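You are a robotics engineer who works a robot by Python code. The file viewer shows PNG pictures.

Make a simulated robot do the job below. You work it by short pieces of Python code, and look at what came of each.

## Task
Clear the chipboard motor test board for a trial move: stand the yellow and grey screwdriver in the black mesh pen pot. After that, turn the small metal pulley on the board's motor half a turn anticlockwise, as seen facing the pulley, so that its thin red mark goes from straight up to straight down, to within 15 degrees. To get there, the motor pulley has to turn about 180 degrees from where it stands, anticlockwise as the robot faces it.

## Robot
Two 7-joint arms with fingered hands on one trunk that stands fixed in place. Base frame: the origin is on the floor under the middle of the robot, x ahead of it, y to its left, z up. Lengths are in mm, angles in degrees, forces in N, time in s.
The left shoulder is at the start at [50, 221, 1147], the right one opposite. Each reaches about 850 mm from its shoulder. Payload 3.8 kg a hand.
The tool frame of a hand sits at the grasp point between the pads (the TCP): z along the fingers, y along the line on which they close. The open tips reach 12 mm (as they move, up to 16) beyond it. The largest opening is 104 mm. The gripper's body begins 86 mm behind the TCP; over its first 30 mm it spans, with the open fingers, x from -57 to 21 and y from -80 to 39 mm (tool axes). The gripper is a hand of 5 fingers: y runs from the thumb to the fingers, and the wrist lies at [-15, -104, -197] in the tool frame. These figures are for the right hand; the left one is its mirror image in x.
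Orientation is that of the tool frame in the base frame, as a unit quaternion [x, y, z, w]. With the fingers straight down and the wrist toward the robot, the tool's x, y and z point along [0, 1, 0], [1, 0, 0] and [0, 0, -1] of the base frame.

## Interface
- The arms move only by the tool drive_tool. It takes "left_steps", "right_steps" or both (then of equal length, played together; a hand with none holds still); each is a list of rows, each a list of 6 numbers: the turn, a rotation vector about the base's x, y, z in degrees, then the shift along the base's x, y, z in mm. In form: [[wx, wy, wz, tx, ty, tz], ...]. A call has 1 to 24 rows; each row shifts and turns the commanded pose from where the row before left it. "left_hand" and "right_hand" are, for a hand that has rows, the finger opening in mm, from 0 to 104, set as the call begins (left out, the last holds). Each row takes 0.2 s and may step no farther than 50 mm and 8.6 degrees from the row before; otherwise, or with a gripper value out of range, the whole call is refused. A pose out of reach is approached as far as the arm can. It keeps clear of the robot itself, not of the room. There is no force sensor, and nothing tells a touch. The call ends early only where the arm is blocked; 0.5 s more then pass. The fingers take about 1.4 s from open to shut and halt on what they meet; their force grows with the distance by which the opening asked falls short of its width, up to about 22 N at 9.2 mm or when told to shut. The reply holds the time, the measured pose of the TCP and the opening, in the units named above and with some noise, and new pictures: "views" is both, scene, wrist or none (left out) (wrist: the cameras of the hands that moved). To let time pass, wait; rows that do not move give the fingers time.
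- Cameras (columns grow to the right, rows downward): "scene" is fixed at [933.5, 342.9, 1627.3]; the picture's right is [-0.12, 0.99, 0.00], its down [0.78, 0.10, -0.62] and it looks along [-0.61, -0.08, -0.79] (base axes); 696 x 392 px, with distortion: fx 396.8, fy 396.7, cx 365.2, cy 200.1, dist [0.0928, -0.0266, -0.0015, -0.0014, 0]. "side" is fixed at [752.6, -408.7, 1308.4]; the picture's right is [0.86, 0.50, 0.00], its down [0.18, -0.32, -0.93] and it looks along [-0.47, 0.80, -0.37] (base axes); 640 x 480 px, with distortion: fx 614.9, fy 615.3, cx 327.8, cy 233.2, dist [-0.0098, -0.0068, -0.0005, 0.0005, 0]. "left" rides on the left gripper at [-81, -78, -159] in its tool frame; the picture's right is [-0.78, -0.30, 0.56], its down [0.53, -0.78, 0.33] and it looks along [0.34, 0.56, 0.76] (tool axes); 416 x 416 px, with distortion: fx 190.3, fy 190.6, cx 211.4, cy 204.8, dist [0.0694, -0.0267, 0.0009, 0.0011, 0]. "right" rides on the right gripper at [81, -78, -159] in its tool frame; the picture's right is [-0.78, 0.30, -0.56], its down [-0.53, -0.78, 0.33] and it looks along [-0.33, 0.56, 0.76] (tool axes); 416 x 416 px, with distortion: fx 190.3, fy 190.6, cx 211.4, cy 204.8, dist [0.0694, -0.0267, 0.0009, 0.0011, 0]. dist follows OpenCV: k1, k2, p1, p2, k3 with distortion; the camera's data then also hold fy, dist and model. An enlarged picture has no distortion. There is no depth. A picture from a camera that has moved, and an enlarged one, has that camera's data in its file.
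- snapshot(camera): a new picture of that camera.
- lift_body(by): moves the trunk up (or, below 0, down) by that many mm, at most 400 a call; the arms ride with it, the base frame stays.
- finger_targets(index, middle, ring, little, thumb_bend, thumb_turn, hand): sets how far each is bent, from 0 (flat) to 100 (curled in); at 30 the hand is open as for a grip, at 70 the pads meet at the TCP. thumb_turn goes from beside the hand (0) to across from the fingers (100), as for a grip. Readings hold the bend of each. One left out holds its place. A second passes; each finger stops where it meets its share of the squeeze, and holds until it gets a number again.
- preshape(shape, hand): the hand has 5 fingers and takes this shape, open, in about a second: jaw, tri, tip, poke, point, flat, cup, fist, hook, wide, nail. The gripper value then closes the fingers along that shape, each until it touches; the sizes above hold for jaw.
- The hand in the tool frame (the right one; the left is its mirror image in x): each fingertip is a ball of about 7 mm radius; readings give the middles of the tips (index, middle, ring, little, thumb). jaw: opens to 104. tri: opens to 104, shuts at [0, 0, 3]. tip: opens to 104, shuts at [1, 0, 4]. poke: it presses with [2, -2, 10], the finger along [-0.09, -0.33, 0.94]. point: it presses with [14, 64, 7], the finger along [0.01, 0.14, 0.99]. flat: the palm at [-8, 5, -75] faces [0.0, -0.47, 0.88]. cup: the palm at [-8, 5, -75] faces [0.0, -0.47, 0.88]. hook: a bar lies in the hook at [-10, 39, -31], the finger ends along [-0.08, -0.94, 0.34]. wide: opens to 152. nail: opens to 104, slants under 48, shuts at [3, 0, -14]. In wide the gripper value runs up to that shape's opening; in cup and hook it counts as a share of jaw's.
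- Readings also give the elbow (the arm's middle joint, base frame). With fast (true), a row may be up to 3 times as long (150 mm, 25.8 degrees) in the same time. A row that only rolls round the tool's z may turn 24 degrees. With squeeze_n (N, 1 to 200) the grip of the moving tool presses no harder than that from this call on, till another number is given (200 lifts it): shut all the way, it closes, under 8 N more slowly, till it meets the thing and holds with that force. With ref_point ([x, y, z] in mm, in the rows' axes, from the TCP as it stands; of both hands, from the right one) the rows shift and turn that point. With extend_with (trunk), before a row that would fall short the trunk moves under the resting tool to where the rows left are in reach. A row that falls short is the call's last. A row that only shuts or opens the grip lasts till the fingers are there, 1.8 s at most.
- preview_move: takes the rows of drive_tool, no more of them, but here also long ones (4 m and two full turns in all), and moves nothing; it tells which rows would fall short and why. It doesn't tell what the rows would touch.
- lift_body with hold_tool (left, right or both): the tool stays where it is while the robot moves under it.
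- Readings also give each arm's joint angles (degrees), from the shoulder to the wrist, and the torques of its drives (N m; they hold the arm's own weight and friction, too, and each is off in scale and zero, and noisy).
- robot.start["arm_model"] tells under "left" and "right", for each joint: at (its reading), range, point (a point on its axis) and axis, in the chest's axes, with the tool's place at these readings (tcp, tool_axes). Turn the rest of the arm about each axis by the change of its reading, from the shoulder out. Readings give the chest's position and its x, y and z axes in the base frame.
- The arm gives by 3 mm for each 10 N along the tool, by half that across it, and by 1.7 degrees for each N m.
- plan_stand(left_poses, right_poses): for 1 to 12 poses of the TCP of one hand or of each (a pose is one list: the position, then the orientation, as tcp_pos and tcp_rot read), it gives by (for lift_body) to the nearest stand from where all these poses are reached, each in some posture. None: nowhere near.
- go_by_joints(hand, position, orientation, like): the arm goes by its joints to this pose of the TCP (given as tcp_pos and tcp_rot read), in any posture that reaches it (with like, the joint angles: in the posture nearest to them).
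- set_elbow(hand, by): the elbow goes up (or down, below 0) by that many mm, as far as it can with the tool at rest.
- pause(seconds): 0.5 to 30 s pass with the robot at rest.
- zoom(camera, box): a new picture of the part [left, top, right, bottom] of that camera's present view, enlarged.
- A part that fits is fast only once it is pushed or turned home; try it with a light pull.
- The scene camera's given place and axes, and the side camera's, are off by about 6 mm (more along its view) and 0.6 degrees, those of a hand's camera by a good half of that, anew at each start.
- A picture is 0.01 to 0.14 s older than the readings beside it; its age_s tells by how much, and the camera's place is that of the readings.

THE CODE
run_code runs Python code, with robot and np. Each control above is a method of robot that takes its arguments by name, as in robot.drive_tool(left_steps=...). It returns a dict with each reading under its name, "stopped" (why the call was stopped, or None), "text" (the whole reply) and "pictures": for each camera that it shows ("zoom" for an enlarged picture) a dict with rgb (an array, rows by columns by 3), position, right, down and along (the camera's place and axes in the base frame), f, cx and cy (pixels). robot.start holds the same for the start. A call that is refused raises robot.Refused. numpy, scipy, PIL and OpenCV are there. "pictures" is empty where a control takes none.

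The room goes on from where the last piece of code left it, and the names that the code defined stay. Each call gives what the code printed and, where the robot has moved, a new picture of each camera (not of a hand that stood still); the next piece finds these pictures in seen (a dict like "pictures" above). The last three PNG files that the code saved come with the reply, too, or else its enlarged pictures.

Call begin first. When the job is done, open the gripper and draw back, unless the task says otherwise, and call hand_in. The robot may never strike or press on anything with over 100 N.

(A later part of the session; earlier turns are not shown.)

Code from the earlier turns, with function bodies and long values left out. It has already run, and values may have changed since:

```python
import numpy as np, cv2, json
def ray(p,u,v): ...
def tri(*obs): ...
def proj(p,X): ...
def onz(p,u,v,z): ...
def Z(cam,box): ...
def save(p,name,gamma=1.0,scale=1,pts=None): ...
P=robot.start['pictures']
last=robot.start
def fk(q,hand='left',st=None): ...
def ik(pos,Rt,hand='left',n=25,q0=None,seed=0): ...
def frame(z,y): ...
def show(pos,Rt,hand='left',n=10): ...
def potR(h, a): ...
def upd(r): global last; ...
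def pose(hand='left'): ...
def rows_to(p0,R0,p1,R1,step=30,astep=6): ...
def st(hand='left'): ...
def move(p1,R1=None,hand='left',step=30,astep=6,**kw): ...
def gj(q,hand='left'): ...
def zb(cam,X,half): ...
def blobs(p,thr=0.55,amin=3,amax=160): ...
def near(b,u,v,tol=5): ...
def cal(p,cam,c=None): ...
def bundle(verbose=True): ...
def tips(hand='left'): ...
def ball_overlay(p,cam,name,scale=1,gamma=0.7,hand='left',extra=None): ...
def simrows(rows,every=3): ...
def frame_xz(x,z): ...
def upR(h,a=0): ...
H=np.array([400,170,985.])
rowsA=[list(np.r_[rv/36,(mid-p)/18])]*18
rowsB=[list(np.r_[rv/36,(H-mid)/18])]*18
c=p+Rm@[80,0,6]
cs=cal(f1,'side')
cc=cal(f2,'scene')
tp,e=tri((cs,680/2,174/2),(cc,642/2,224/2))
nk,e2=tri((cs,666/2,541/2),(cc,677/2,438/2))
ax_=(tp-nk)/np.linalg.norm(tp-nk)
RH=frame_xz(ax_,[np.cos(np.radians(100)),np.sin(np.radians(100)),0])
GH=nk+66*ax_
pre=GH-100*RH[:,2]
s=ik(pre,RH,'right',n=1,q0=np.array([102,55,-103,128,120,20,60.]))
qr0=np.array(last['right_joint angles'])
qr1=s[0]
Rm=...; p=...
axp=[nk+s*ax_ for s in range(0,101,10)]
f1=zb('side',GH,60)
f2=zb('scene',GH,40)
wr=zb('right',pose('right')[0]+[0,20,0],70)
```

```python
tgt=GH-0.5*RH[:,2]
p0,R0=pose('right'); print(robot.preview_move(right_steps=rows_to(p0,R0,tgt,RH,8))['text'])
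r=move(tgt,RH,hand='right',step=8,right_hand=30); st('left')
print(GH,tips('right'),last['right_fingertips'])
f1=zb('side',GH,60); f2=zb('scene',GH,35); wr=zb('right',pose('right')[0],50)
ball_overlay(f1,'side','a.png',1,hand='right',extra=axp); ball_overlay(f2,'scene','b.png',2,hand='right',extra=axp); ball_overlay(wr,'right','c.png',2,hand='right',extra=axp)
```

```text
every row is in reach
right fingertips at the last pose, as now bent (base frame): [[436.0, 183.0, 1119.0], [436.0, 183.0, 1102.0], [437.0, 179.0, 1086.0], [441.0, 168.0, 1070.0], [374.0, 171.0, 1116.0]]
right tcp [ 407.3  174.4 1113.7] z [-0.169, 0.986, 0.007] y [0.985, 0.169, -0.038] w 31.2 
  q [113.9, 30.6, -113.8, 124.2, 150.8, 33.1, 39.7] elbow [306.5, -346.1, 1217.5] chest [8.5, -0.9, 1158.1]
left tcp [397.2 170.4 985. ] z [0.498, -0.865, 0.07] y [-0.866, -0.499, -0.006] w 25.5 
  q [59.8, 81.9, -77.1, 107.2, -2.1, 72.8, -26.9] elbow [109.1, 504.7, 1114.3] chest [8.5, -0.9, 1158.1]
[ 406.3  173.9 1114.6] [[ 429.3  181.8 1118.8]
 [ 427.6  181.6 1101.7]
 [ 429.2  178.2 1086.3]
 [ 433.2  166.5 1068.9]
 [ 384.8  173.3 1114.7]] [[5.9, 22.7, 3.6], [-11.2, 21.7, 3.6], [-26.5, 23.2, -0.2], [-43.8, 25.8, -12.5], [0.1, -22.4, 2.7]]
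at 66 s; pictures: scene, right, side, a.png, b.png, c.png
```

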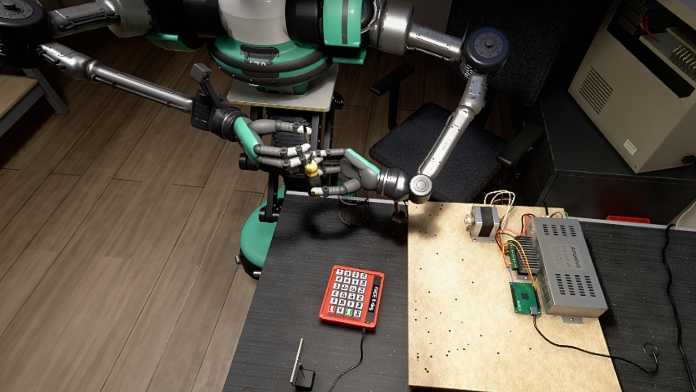

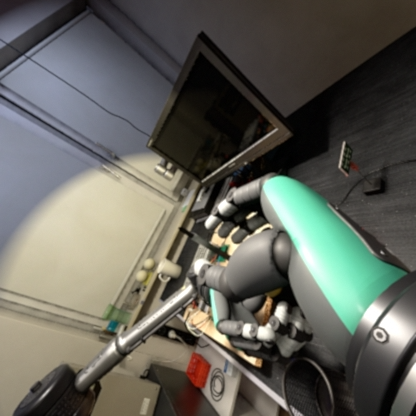

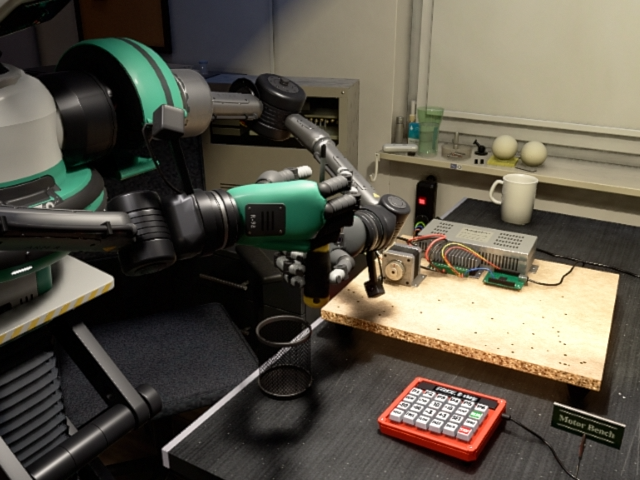

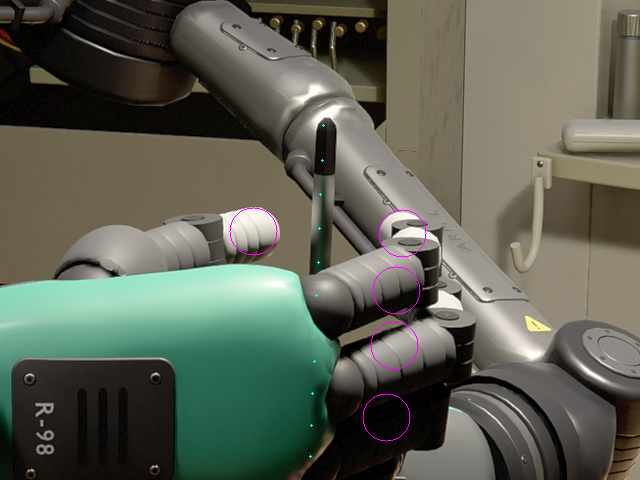

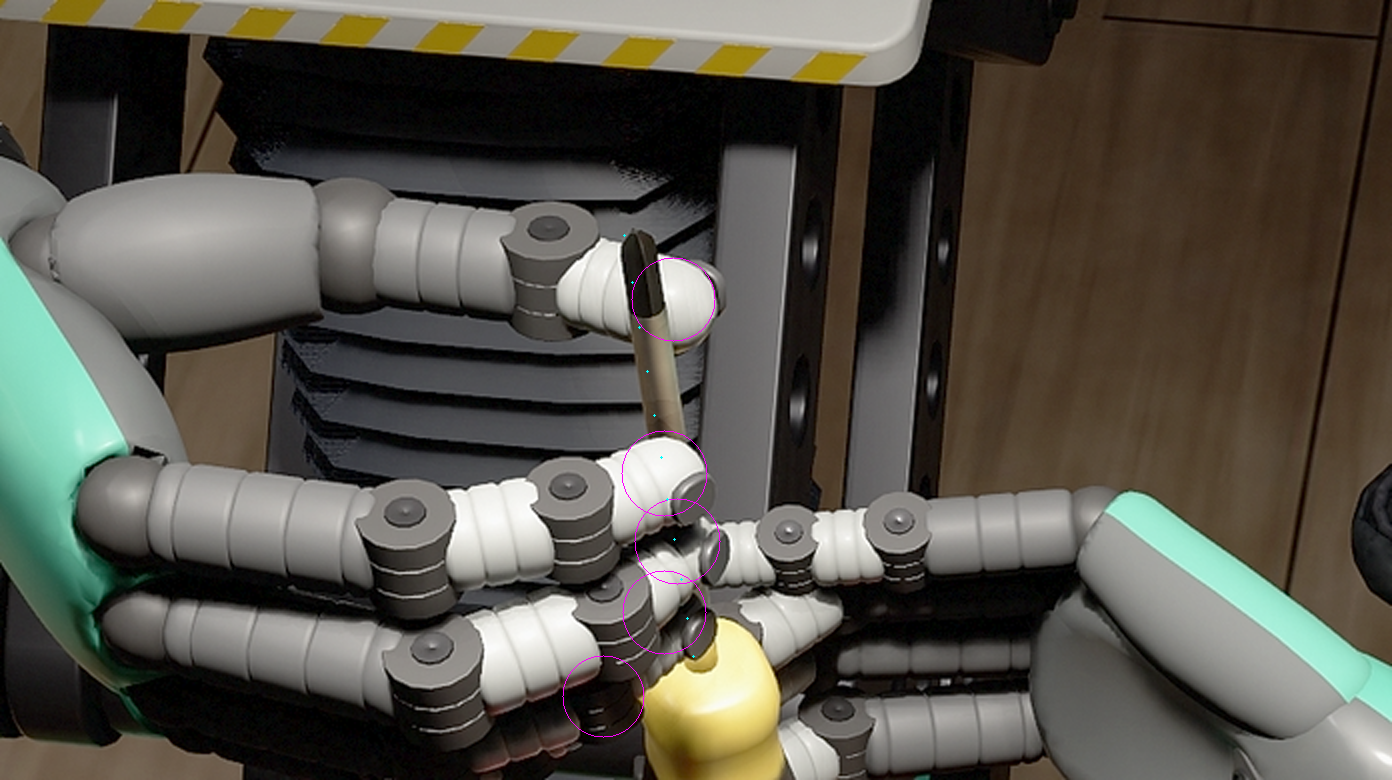

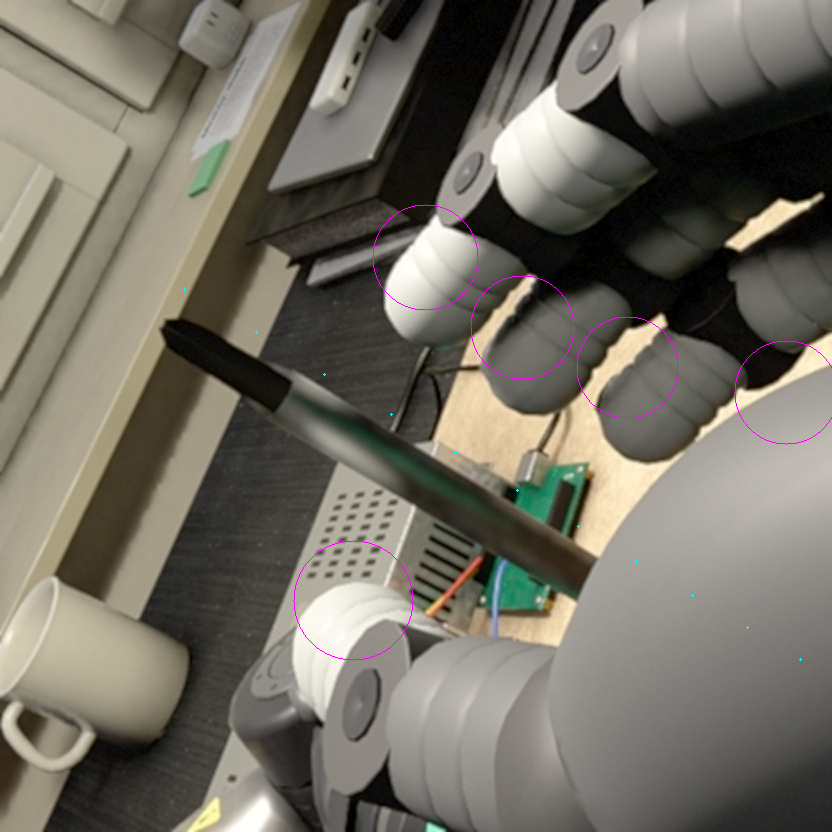

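```python
r=upd(robot.drive_tool(right_steps=[[0,0,0,-0.8,1.8,0]]))
r=upd(robot.drive_tool(right_steps=[[0]*6]*8,right_hand=0)); st('right'); print(last['right_fingertips'],last['right_bend']); st('left')
f1=zb('side',GH,60); f2=zb('scene',GH,35); wr=zb('right',pose('right')[0],50)
ball_overlay(f1,'side','a.png',1,hand='right',extra=axp); ball_overlay(f2,'scene','b.png',2,hand='right',extra=axp); save(wr,'c.png',0.7,2)
```

```text
right tcp [ 404.9  174.8 1113.7] z [-0.17, 0.985, 0.002] y [0.985, 0.17, -0.033] w 0.0 
  q [114.1, 30.4, -113.9, 124.2, 150.9, 33.3, 39.4] elbow [307.8, -343.2, 1214.6] chest [8.6, -0.9, 1158.1]
[[6.1, 1.9, 2.9], [-9.4, -0.1, 1.5], [-28.0, 3.6, 0.1], [-42.0, 3.7, -11.0], [1.2, -4.1, 1.6]] [71.0, 72.0, 71.0, 71.0, 70.0, 100.0]
left tcp [396.9 170.5 984.9] z [0.497, -0.865, 0.068] y [-0.867, -0.499, -0.007] w 25.5 
  q [59.8, 82.0, -77.0, 107.3, -2.3, 72.7, -26.8] elbow [107.1, 508.2, 1117.3] chest [8.6, -0.9, 1158.1]
at 70 s; pictures: scene, right, side, a.png, b.png, c.png
```

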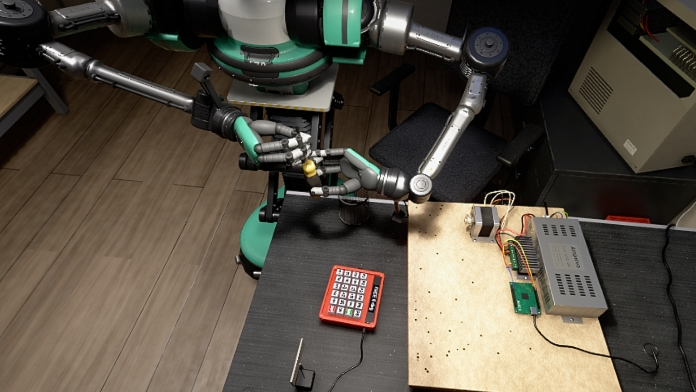

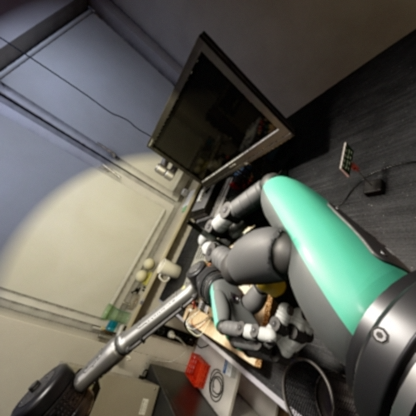

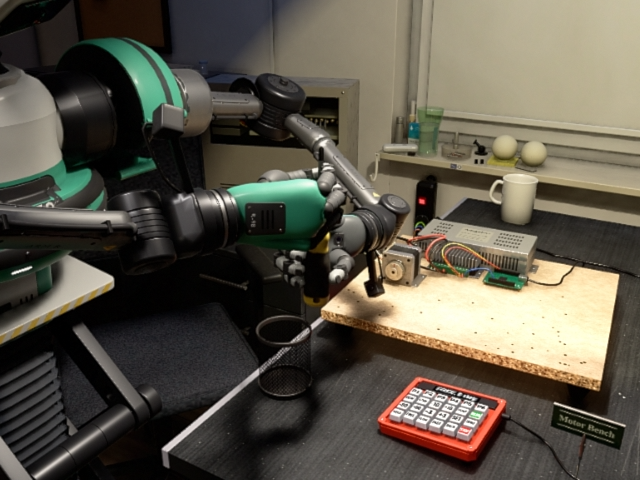

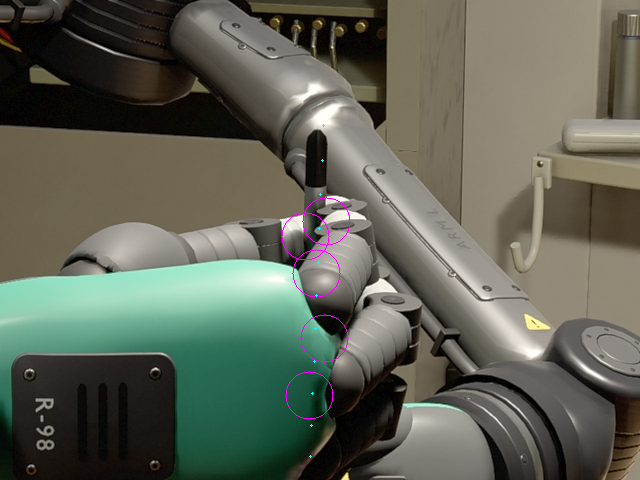

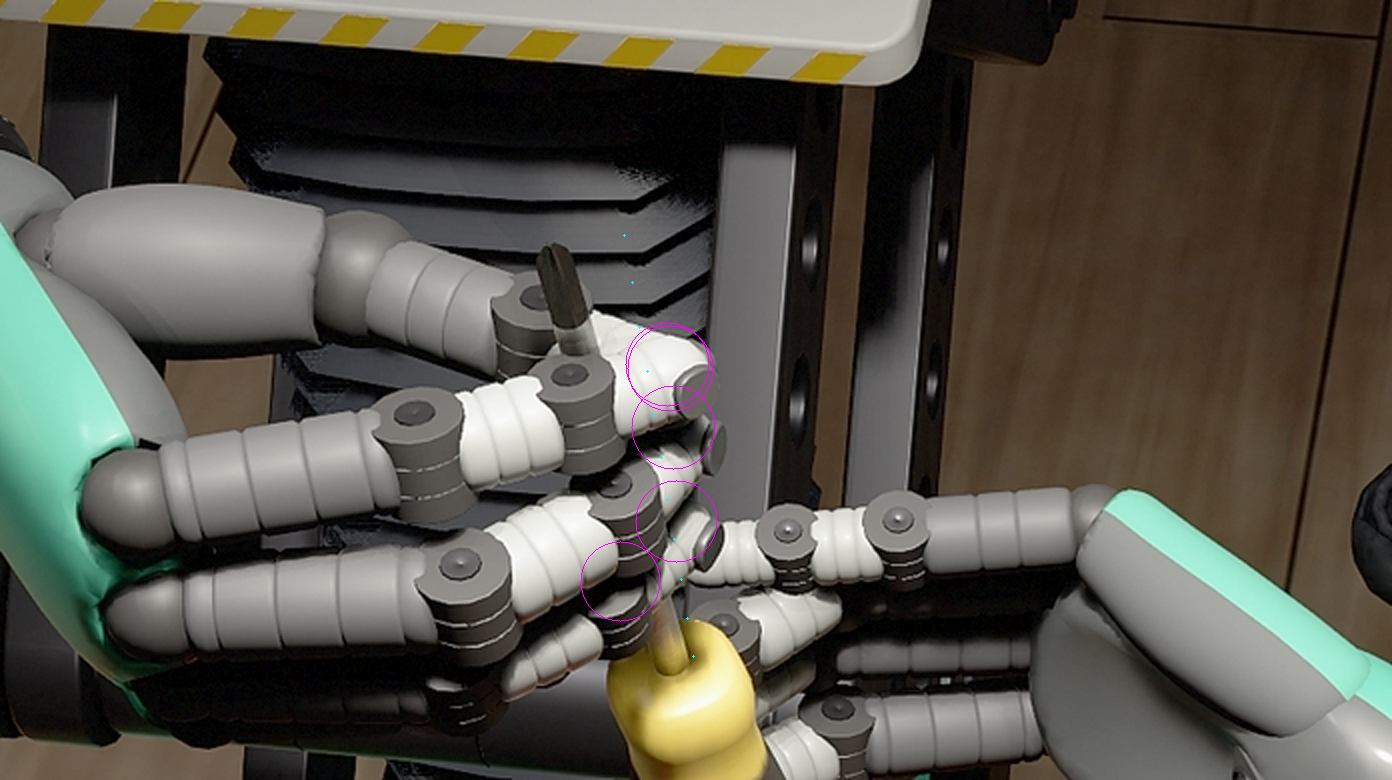

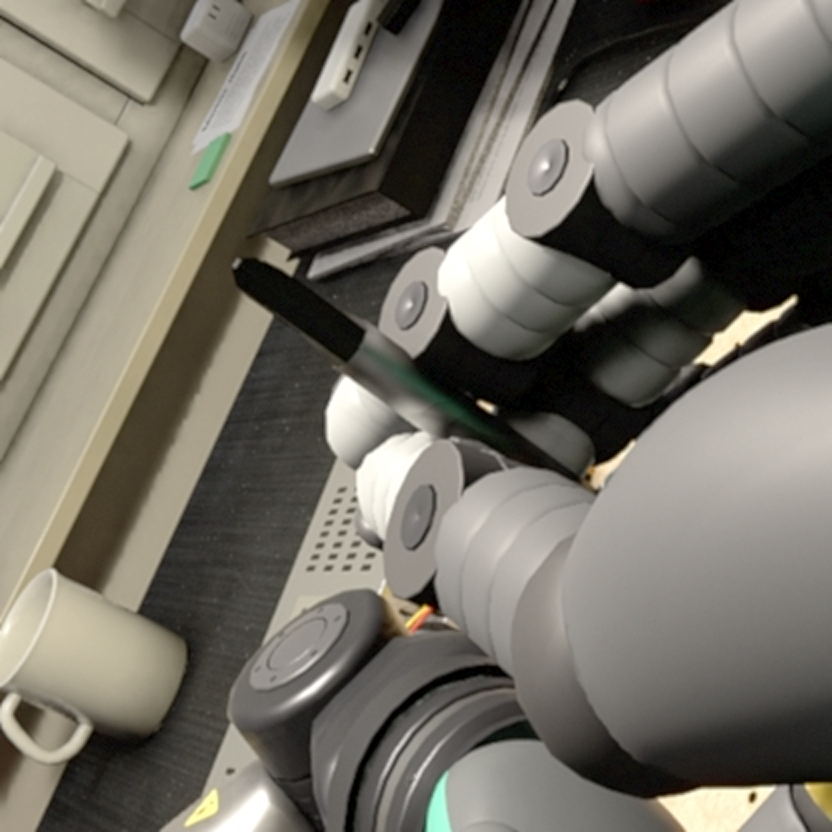

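```python
r=upd(robot.drive_tool(right_steps=[[0]*6]*6,right_hand=60))
p0,R0=pose('right')
move(p0-110*R0[:,2],R0,hand='right',step=15)
move([430,-120,1130],R0,hand='right',step=25)
st('left'); print(last['left_fingertips'])
p,Rm=pose(); c=p+Rm@[70,0,6]
f1=zb('side',c,110); f2=zb('scene',c,60)
save(cal(f1,'side'),'a.png',0.7,2); save(cal(f2,'scene'),'b.png',0.7,2)
```

```text
right tcp [ 423.1   67.1 1112.7] z [-0.169, 0.986, 0.005] y [0.985, 0.169, -0.04] w 59.1 
  q [106.9, 55.4, -109.2, 130.2, 133.3, 16.0, 46.5] elbow [237.4, -443.7, 1172.4] chest [8.6, -1.0, 1158.1]
right tcp [ 430.6 -119.9 1132.8] z [-0.175, 0.985, 0.006] y [0.984, 0.175, -0.042] w 59.1 
  q [11.6, 74.1, -3.7, 126.4, 146.9, -28.7, 24.5] elbow [84.3, -501.9, 1071.8] chest [9.2, -0.9, 1158.3]
left tcp [397.2 170.5 984.8] z [0.497, -0.865, 0.071] y [-0.867, -0.498, -0.005] w 25.1 
  q [59.6, 81.8, -77.1, 107.0, -2.2, 72.8, -27.0] elbow [106.9, 508.3, 1113.4] chest [9.2, -0.9, 1158.3]
[[-5.6, 17.1, 4.0], [10.8, 17.8, 3.2], [27.6, 15.6, 0.4], [42.9, 40.7, -12.7], [-0.6, -22.6, 2.4]]
at 77 s; pictures: scene, right, side, a.png, b.png
```

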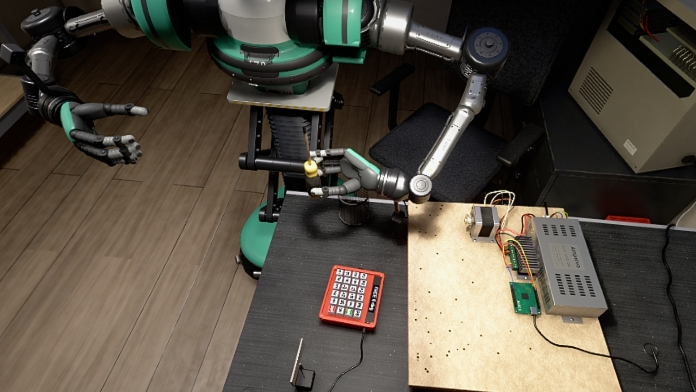

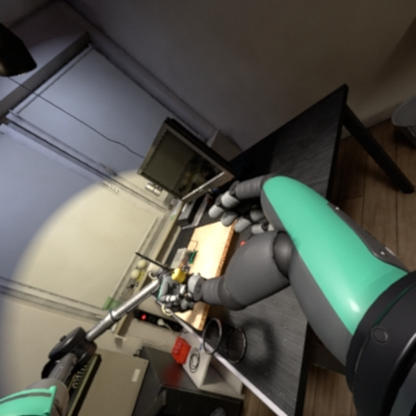

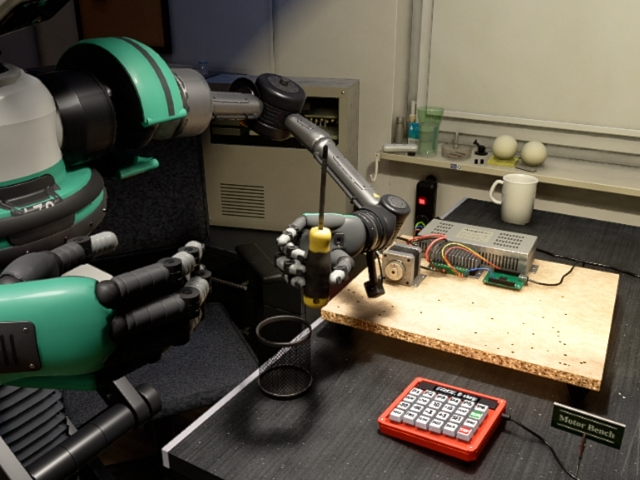

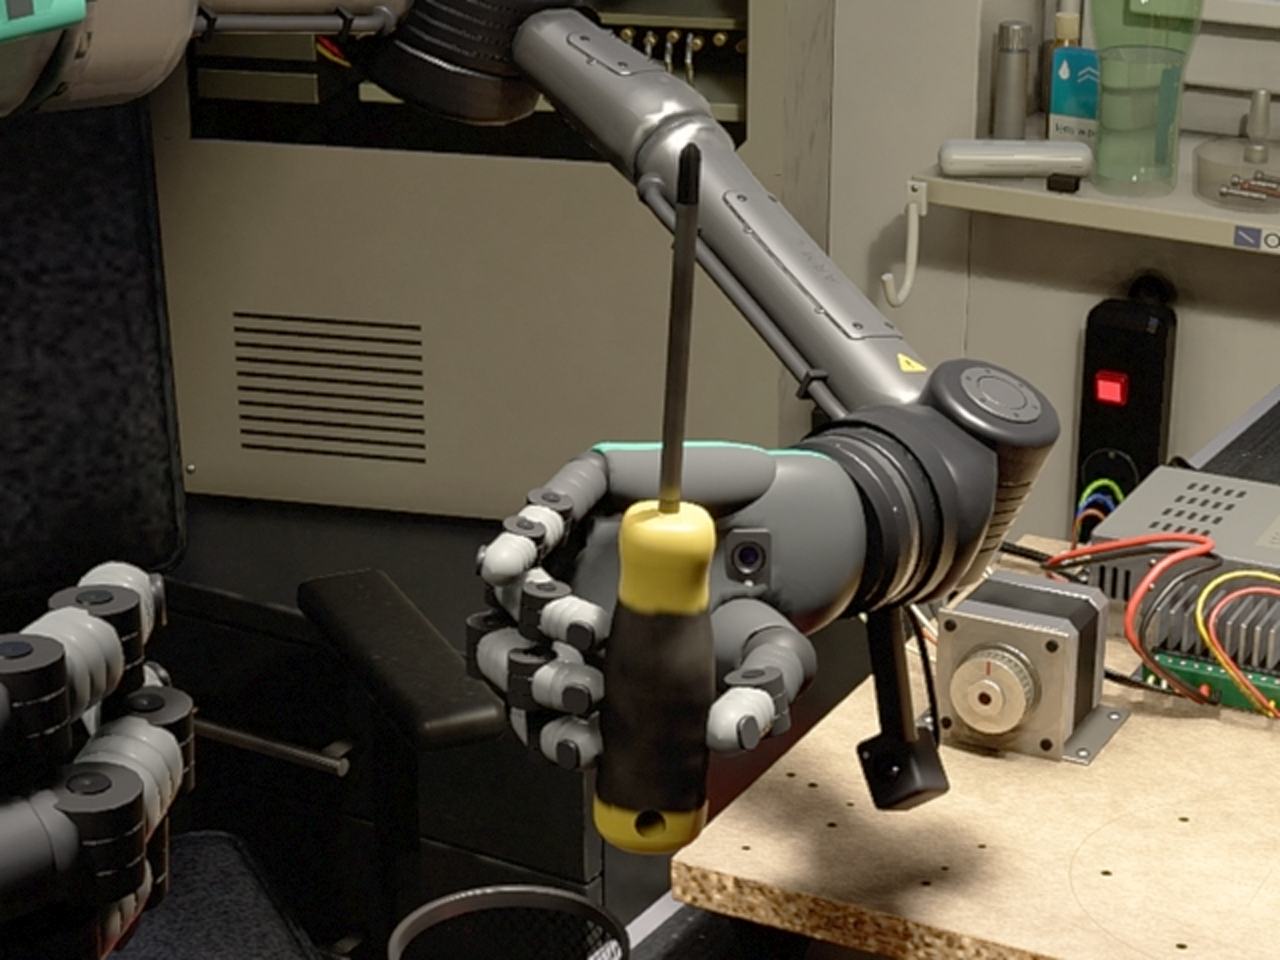

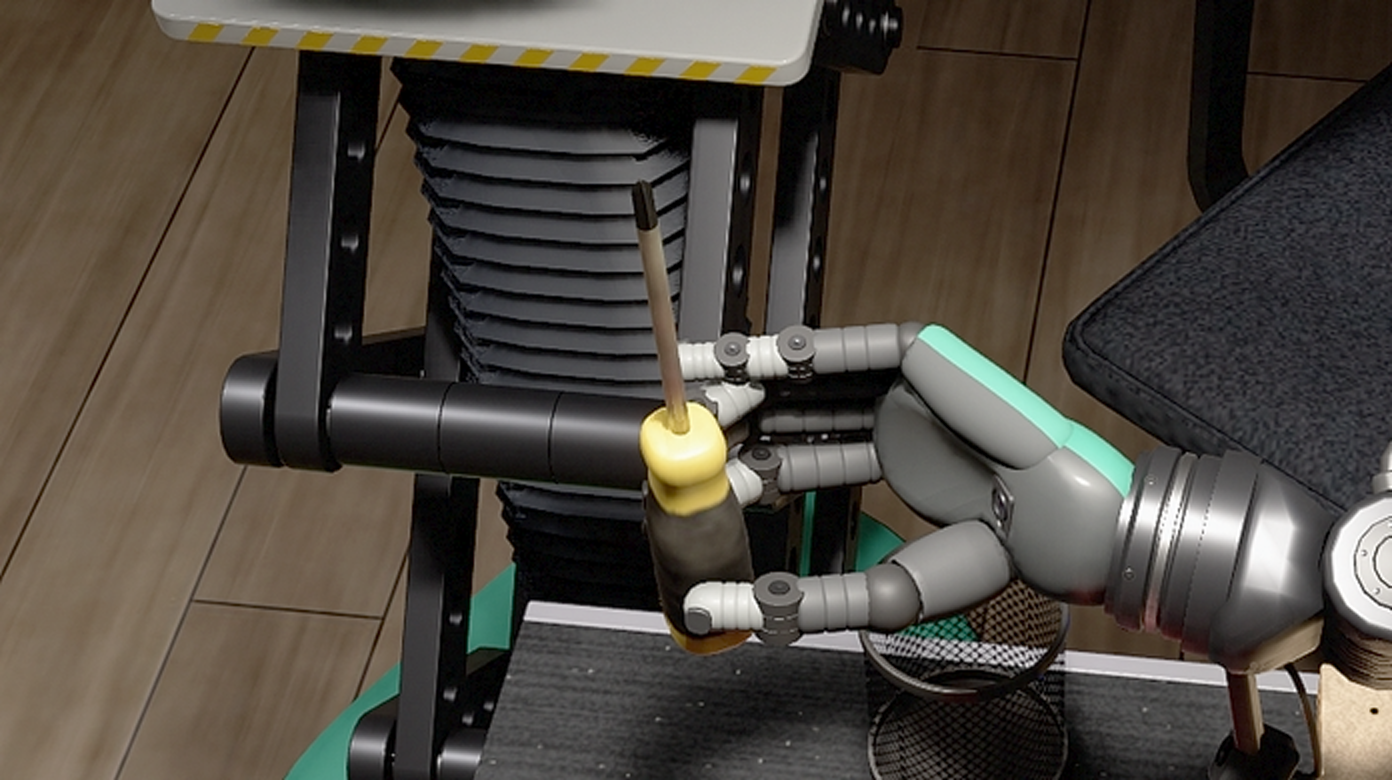

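```python
cs=cal(f1,'side'); cc=cal(f2,'scene')
tp,e=tri((cs,691/2,143/2),(cc,641/2,180/2)); nk,e2=tri((cs,668/2,510/2),(cc,680/2,427/2)); print(tp,e,nk,e2)
p,Rm=pose(); tpT=Rm.T@(tp-p); nkT=Rm.T@(nk-p); aT=(tpT-nkT)/np.linalg.norm(tpT-nkT); print(tpT,nkT,np.round(aT,3).tolist())
hd=np.radians(15); dl=np.array([np.cos(hd)*np.cos(np.radians(2.5)),np.sin(hd)*np.cos(np.radians(2.5)),-np.sin(np.radians(2.5))])
RB=frame_xz(dl,[0,0,-1])@frame_xz(aT,[0,0,1]).T
print(np.round(RB,2).tolist())
PB=np.array([465,452,826.])
mid=np.array([440,330,1000.])
rows=rows_to(p,Rm,mid,RB,25,4.5); print(len(rows),robot.preview_move(left_steps=rows)['text']); simrows(rows,4)
```

```text
[ 410.4  176.1 1149.3] [0.1, 0.1] [ 404.7  174.5 1047.2] [0.2, 0.2]
[163.9 -15.   13.3] [62.2 -8.8  4.7] [0.995, -0.061, 0.085]
[[0.98, 0.2, 0.04], [0.2, -0.98, 0.01], [0.04, -0.0, -1.0]]
Traceback (most recent call last):
  File "code35", line 10, in <module>
    rows=rows_to(p,Rm,mid,RB,25,4.5); print(len(rows),robot.preview_move(left_steps=rows)['text']); simrows(rows,4)
                                                      ~~~~~~~~~~~~~~~~~~^^^^^^^^^^^^^^^^^
Refused: the rows must be a list of 1 to 24 entries
at 77 s; pictures: none, as the robot has not moved
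```

```python
rows=rows_to(p,Rm,mid,RB,25,5.5); t=robot.preview_move(left_steps=rows)['text']; print(len(rows),t); simrows(rows,4)
if t.startswith('every'):
    r=upd(robot.drive_tool(left_steps=rows)); st()
    move(PB+[0,0,100],RB,step=25); move(PB+[0,0,25],RB,step=15)
    p,Rm=pose(); print('tip',p+Rm@tpT,'neck',p+Rm@nkT)
    c=p+Rm@[60,0,6]
    f1=zb('side',c,70); f2=zb('scene',c,60)
    save(cal(f1,'side'),'a.png',1,2,[p+Rm@tpT,p+Rm@nkT]); save(cal(f2,'scene'),'b.png',1,2,[p+Rm@tpT,p+Rm@nkT])
```

```text
21 every row is in reach
left fingertips at the last pose, as now bent (base frame): [[438.0, 312.0, 994.0], [454.0, 315.0, 996.0], [471.0, 321.0, 1000.0], [490.0, 299.0, 1012.0], [435.0, 353.0, 996.0]]
[405.4 200.9 987.7] [ 23.9  91.9 -39.  113.2  -1.   63.4  -7.9] el [  73.2  512.5 1151. ] wr [ 362.5  417.  1026.1] cam [342.8 376.  929.7]
[413.5 231.3 990.6] [ 38.2  99.5 -49.3 117.   -3.9  55.3  15.1] el [  51.9  511.8 1185.6] wr [ 350.   429.5 1072.5] cam [309.3 395.4 980. ]
[421.7 261.6 993.5] [ 46.1 101.  -49.2 117.2 -18.9  52.   48.5] el [  42.8  511.  1191.7] wr [ 354.6  433.8 1119.5] cam [ 294.1  402.  1037.6]
[429.8 292.  996.4] [ 27.3 101.1 -24.4 113.3 -32.6  55.6  79.5] el [  59.2  508.9 1204. ] wr [ 376.8  433.6 1161.2] cam [ 300.5  399.  1095.2]
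[438.  322.4 999.3] [ -3.  108.6   5.3 105.  -35.8  61.6  99.9] el [  95.3  495.9 1241.8] wr [ 414.6  433.  1192.3] cam [ 328.6  390.9 1145.2]
left tcp [439.  330.  999.3] z [0.043, 0.01, -0.999] y [0.199, -0.98, -0.002] w 25.0 
  q [62.8, 82.5, -45.1, 103.1, -61.3, 79.9, 119.6] elbow [107.2, 508.4, 1136.1] chest [9.2, -1.0, 1158.3]
left tcp [465.5 455.5 923.6] z [0.043, 0.014, -0.999] y [0.199, -0.98, -0.006] w 25.0 
  q [58.7, 77.1, -47.2, 75.6, -62.6, 85.9, 95.1] elbow [127.8, 500.1, 1113.0] chest [9.3, -0.7, 1158.3]
left tcp [464.3 451.4 853.7] z [0.037, 0.014, -0.999] y [0.197, -0.98, -0.006] w 25.0 
  q [51.9, 75.2, -49.7, 73.8, -61.9, 78.5, 89.6] elbow [127.7, 497.2, 1098.9] chest [9.4, -0.9, 1158.3]
tip [622.4 498.6 846.8] neck [523.7 472.3 851.5]
at 84 s; pictures: scene, left, side, a.png, b.png
```

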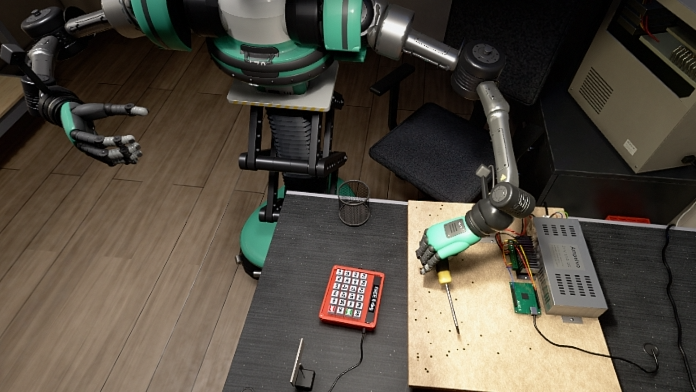

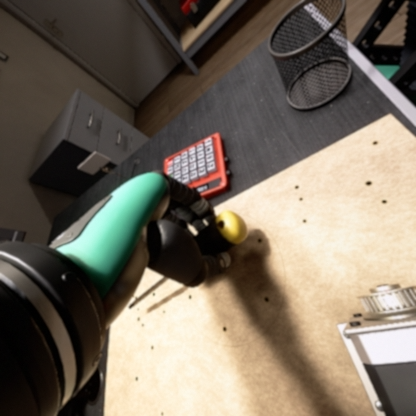

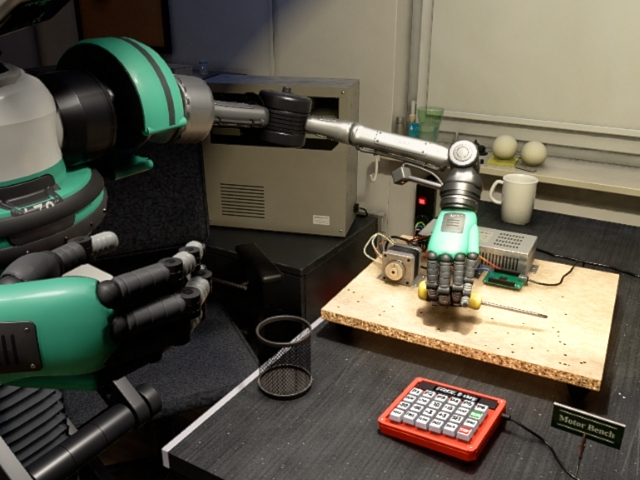

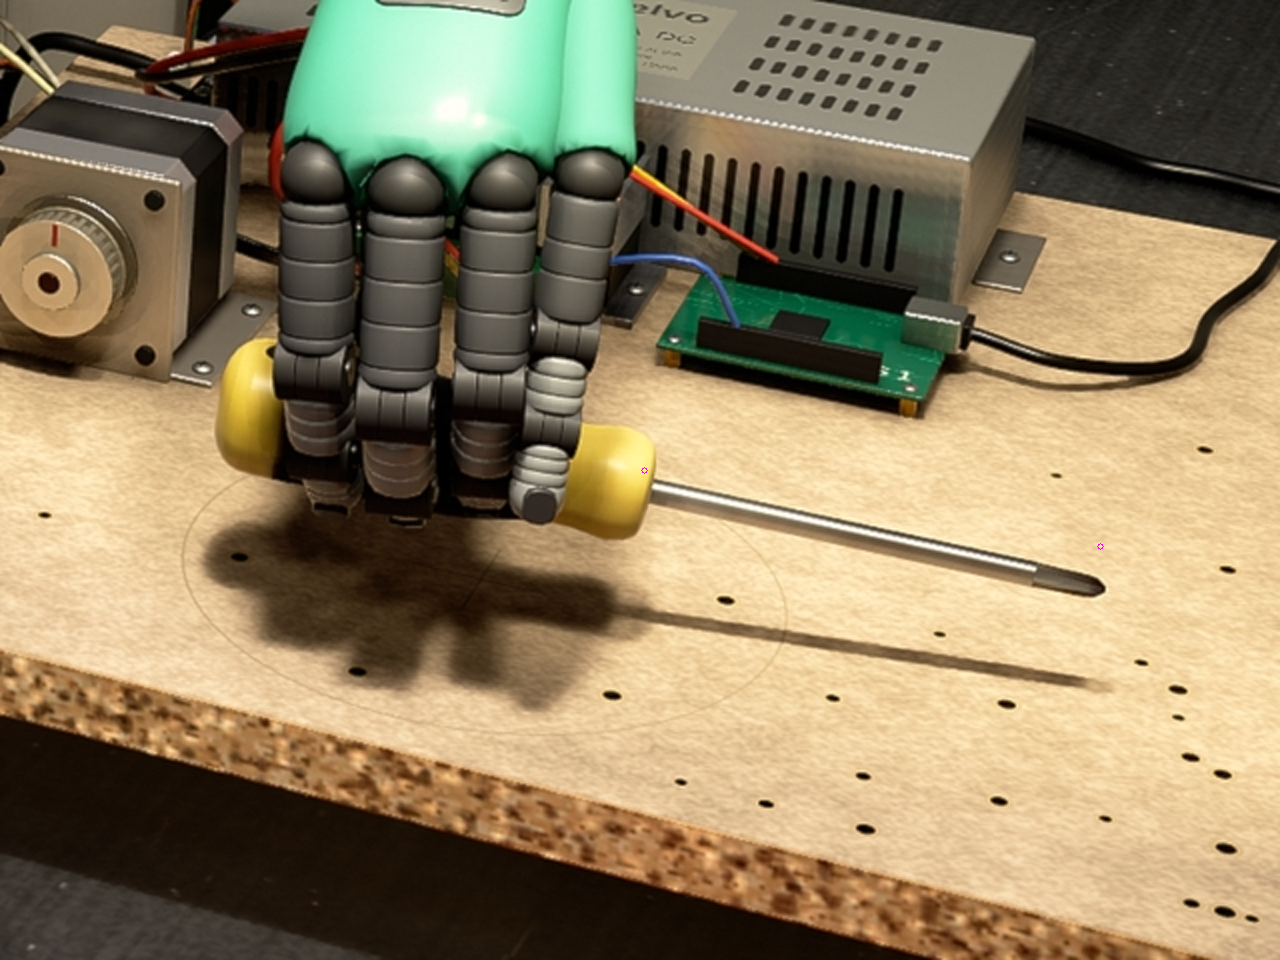

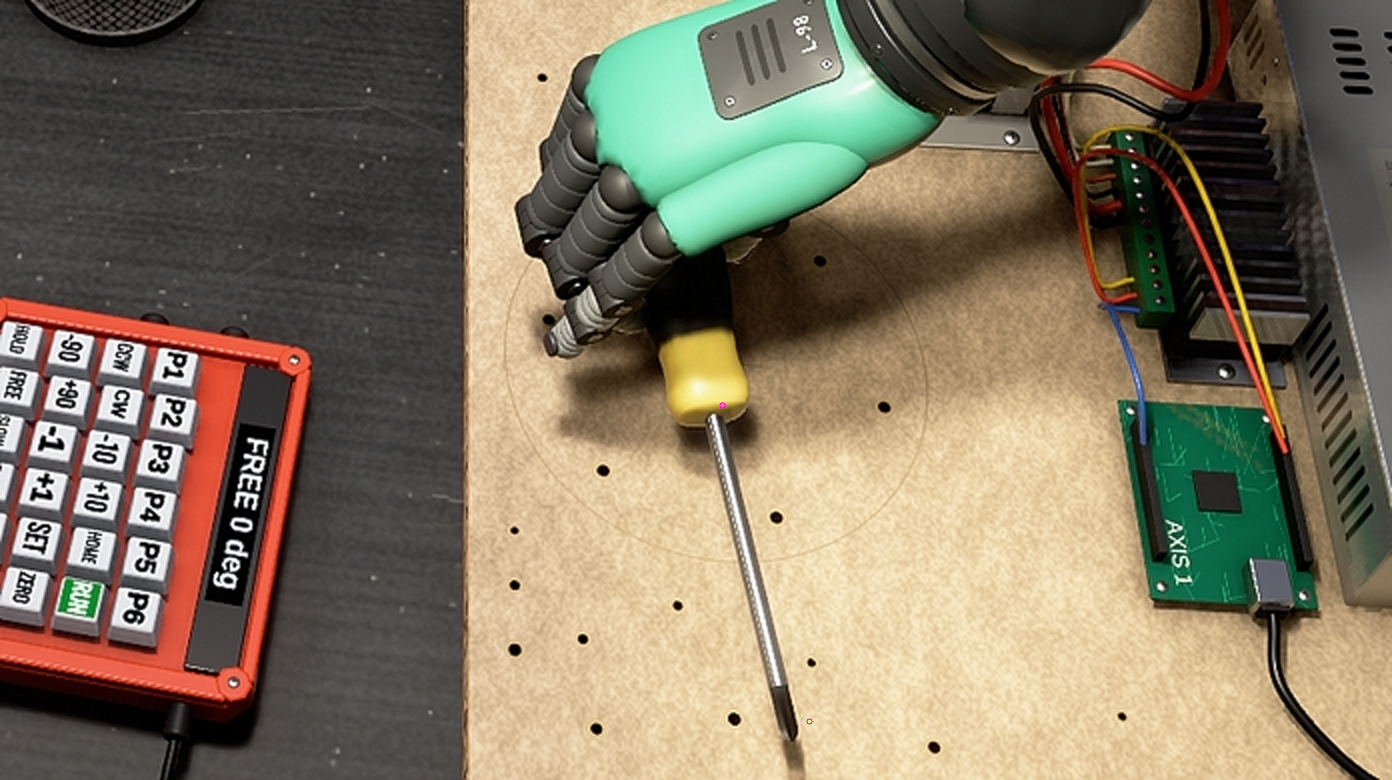

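```python
cs=cal(f1,'side'); cc=cal(f2,'scene')
tp,e=tri((cs,1105/2,588/2),(cc,793/2,740/2)); nk,e2=tri((cs,654/2,491/2),(cc,711/2,416/2)); print(tp,e,nk,e2)
dz=820.9-nk[2]+0.5; print(dz)
r=upd(robot.drive_tool(left_steps=[[0,0,0,0,0,dz/6]]*6)); st()
for w in (24,30,40):
    r=upd(robot.drive_tool(left_steps=[[0]*6]*3,left_hand=w))
r=upd(robot.drive_tool(left_steps=[[0]*6]*3,left_hand=60))
r=upd(robot.drive_tool(left_steps=[[0,0,0,0,0,12]]*6)); st()
f1=zb('side',c-[0,0,25],70); f2=zb('scene',c-[0,0,25],60)
save(cal(f1,'side'),'a.png',1,2); save(cal(f2,'scene'),'b.png',1,2)
```

```text
[625.5 495.5 838.1] [0.0, 0.0] [527.  469.3 848.4] [0.5, 0.5]
-27.022941244366166
left tcp [465.  449.2 824.8] z [0.039, 0.014, -0.999] y [0.199, -0.98, -0.006] w 25.0 
  q [52.0, 73.7, -53.3, 71.8, -61.2, 75.6, 87.1] elbow [133.5, 495.4, 1090.1] chest [9.0, -0.9, 1158.8]
left tcp [465.2 449.1 898. ] z [0.041, 0.012, -0.999] y [0.197, -0.98, -0.004] w 57.7 
  q [57.2, 77.3, -50.1, 76.2, -61.6, 82.1, 93.5] elbow [122.8, 499.9, 1115.3] chest [9.0, -1.1, 1158.8]
at 92 s; pictures: scene, left, side, a.png, b.png
```

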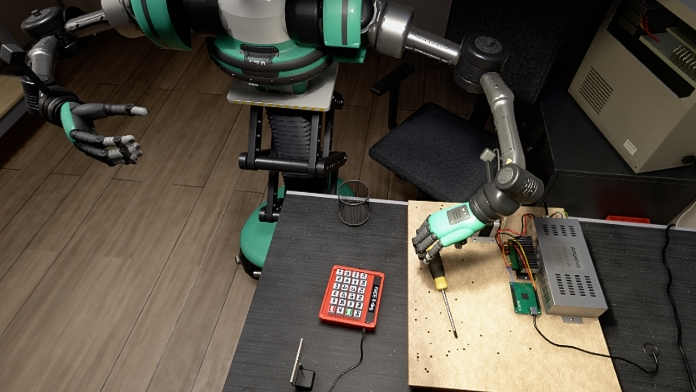

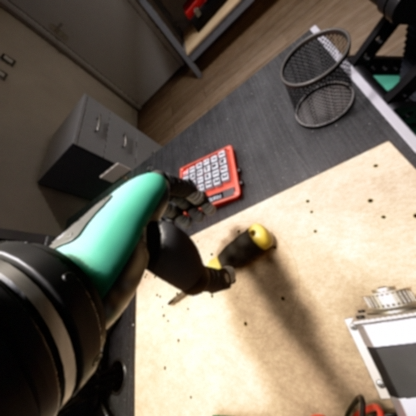

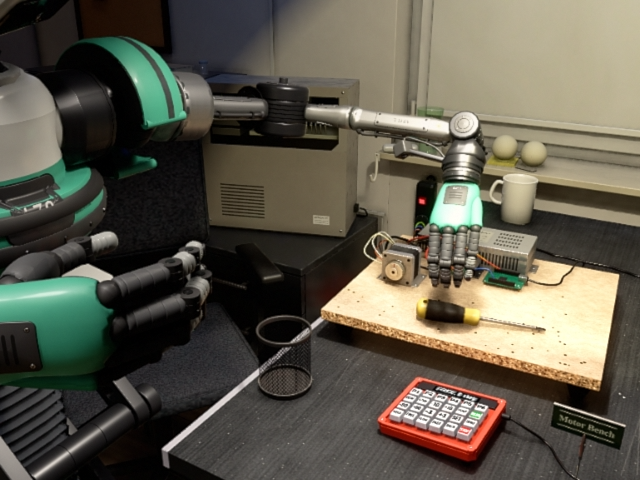

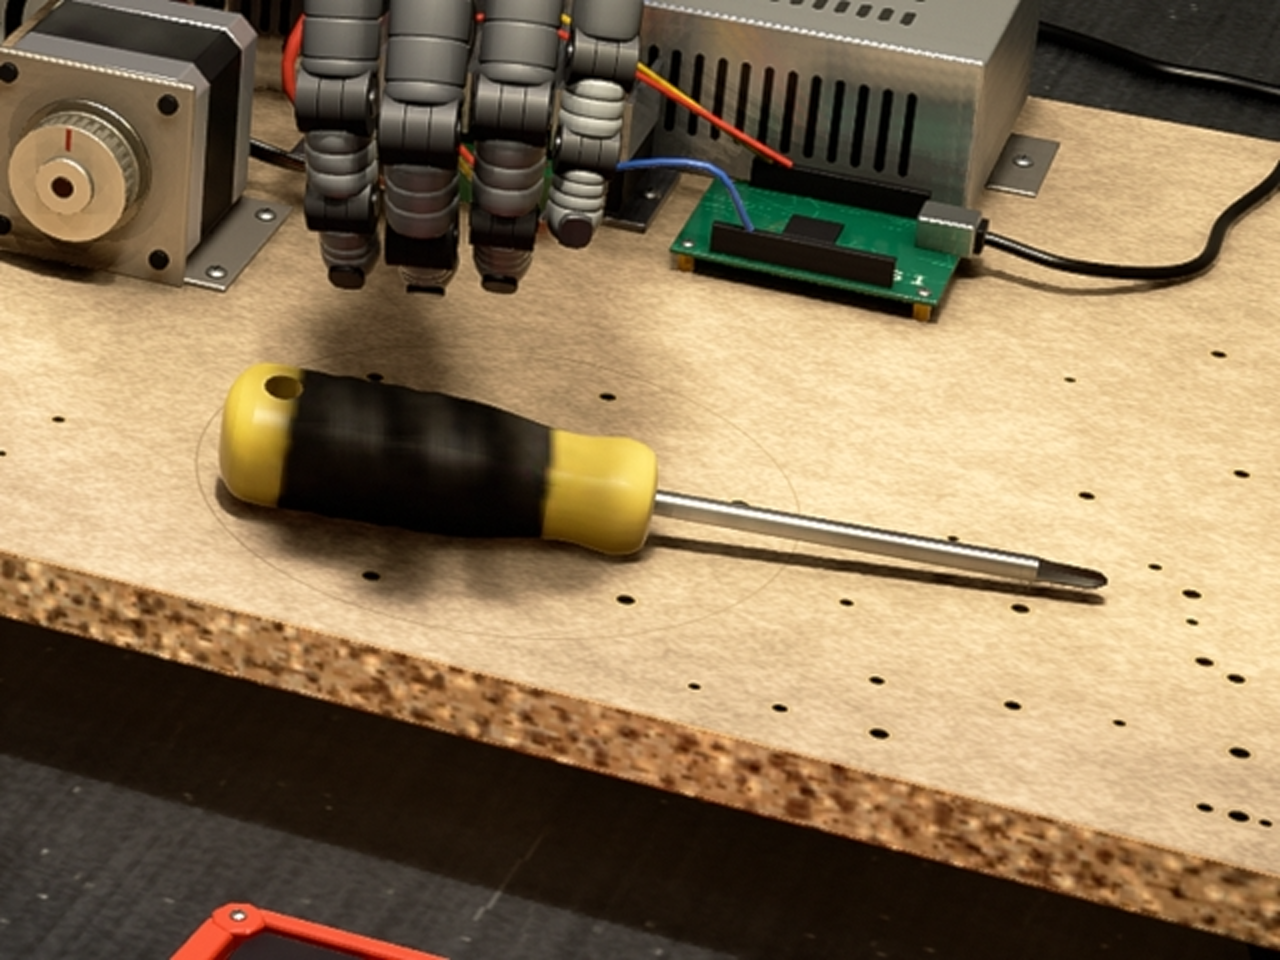

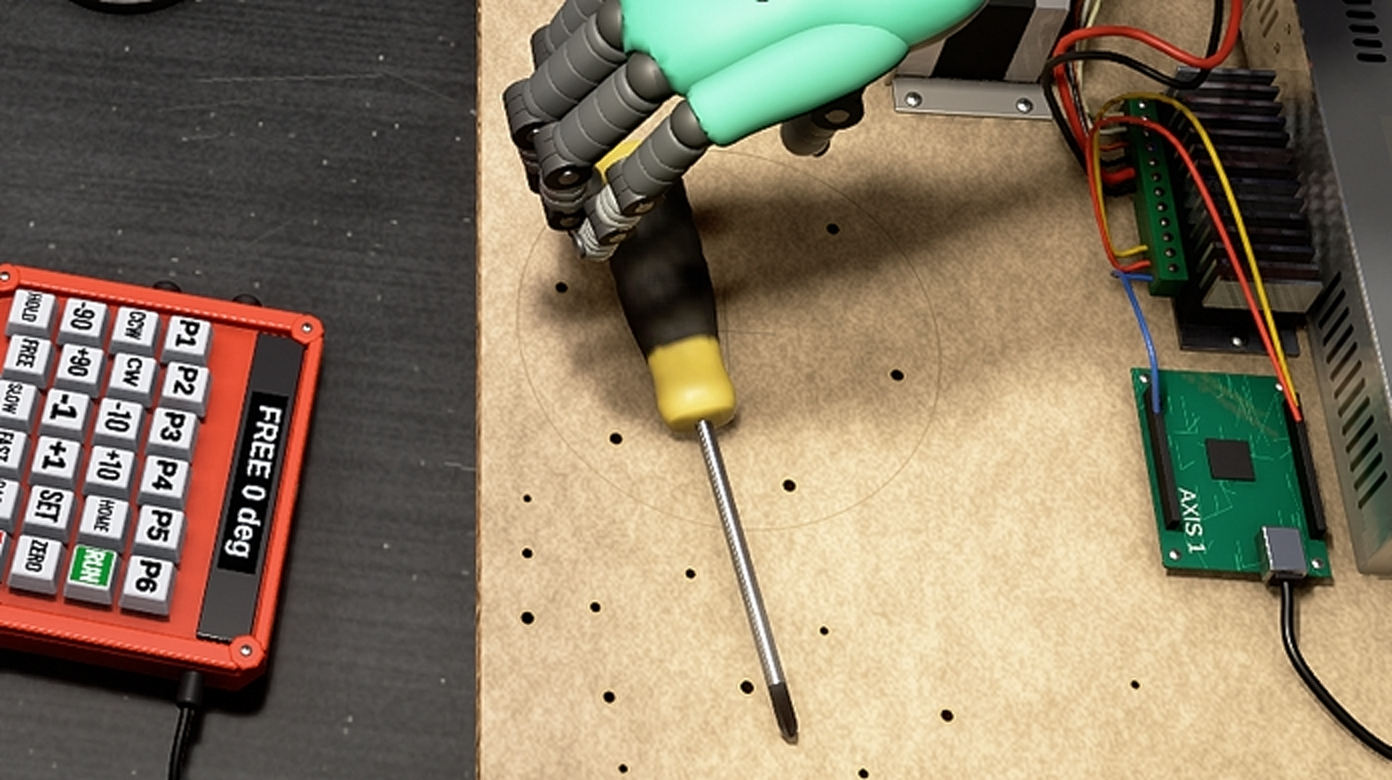

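```python
cs=cal(f1,'side'); cc=cal(f2,'scene')
tp,e=tri((cs,1106/2,580/2),(cc,792/2,738/2)); nk,e2=tri((cs,657/2,502/2),(cc,704/2,421/2)); print(tp,e,nk,e2)
dl=(tp-nk)/np.linalg.norm(tp-nk); print(np.round(dl,3).tolist())
r=upd(robot.preshape(shape='tri',hand='left')); print(last['left_fingertips'],last['left_bend'])
dh=np.r_[dl[:2]/np.linalg.norm(dl[:2]),0]
a=np.radians(-5); RG=frame_xz(dh*np.cos(a)+np.array([0,0,1])*np.sin(a),[0,0,-1]); print(np.round(RG,2).tolist())
G=nk-20*dl; print(G)
move(G+[0,0,45],RG,step=15,left_hand=50)
move(G+[0,0,3],RG,step=8); print(tips())
f1=zb('side',G,40); f2=zb('scene',G,33); wl=zb('left',pose()[0],60)
ax=[nk+s*dl for s in range(-100,101,10)]
ball_overlay(f1,'side','a.png',1,extra=ax); ball_overlay(f2,'scene','b.png',1,extra=ax); ball_overlay(wl,'left','c.png',2,extra=ax)
```

```text
[626.1 495.6 815. ] [0.4, 0.4] [527.6 467.2 821.4] [0.8, 0.8]
[0.959, 0.276, -0.063]
[[-9.2, 57.7, 2.7], [8.9, 59.4, 3.4], [25.3, -7.4, -50.6], [37.1, -9.7, -55.4], [0.1, -59.2, 2.1]] [31.0, 30.0, 92.0, 93.0, 33.0, 97.0]
[[0.96, 0.28, -0.08], [0.28, -0.96, -0.02], [-0.09, -0.0, -1.0]]
[508.4 461.7 822.7]
left tcp [508.8 461.6 868.7] z [-0.089, -0.027, -0.996] y [0.274, -0.962, 0.001] w 50.9 
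  q [68.1, 60.8, -53.3, 51.0, -69.8, 92.1, 93.7] elbow [199.8, 466.4, 1078.7] chest [12.1, 0.3, 1151.9]
left tcp [506.7 461.2 825. ] z [-0.089, -0.027, -0.996] y [0.283, -0.959, 0.001] w 50.2 
  q [64.4, 58.9, -53.8, 48.0, -69.5, 88.4, 90.2] elbow [203.4, 458.5, 1066.3] chest [12.0, 0.4, 1151.8]
[[506.7 427.9 822.2]
 [524.  433.2 820.1]
 [533.  476.7 878.9]
 [544.3 480.8 884.1]
 [496.3 493.6 821.9]]
at 96 s; pictures: scene, left, side, a.png, b.png, c.png
```

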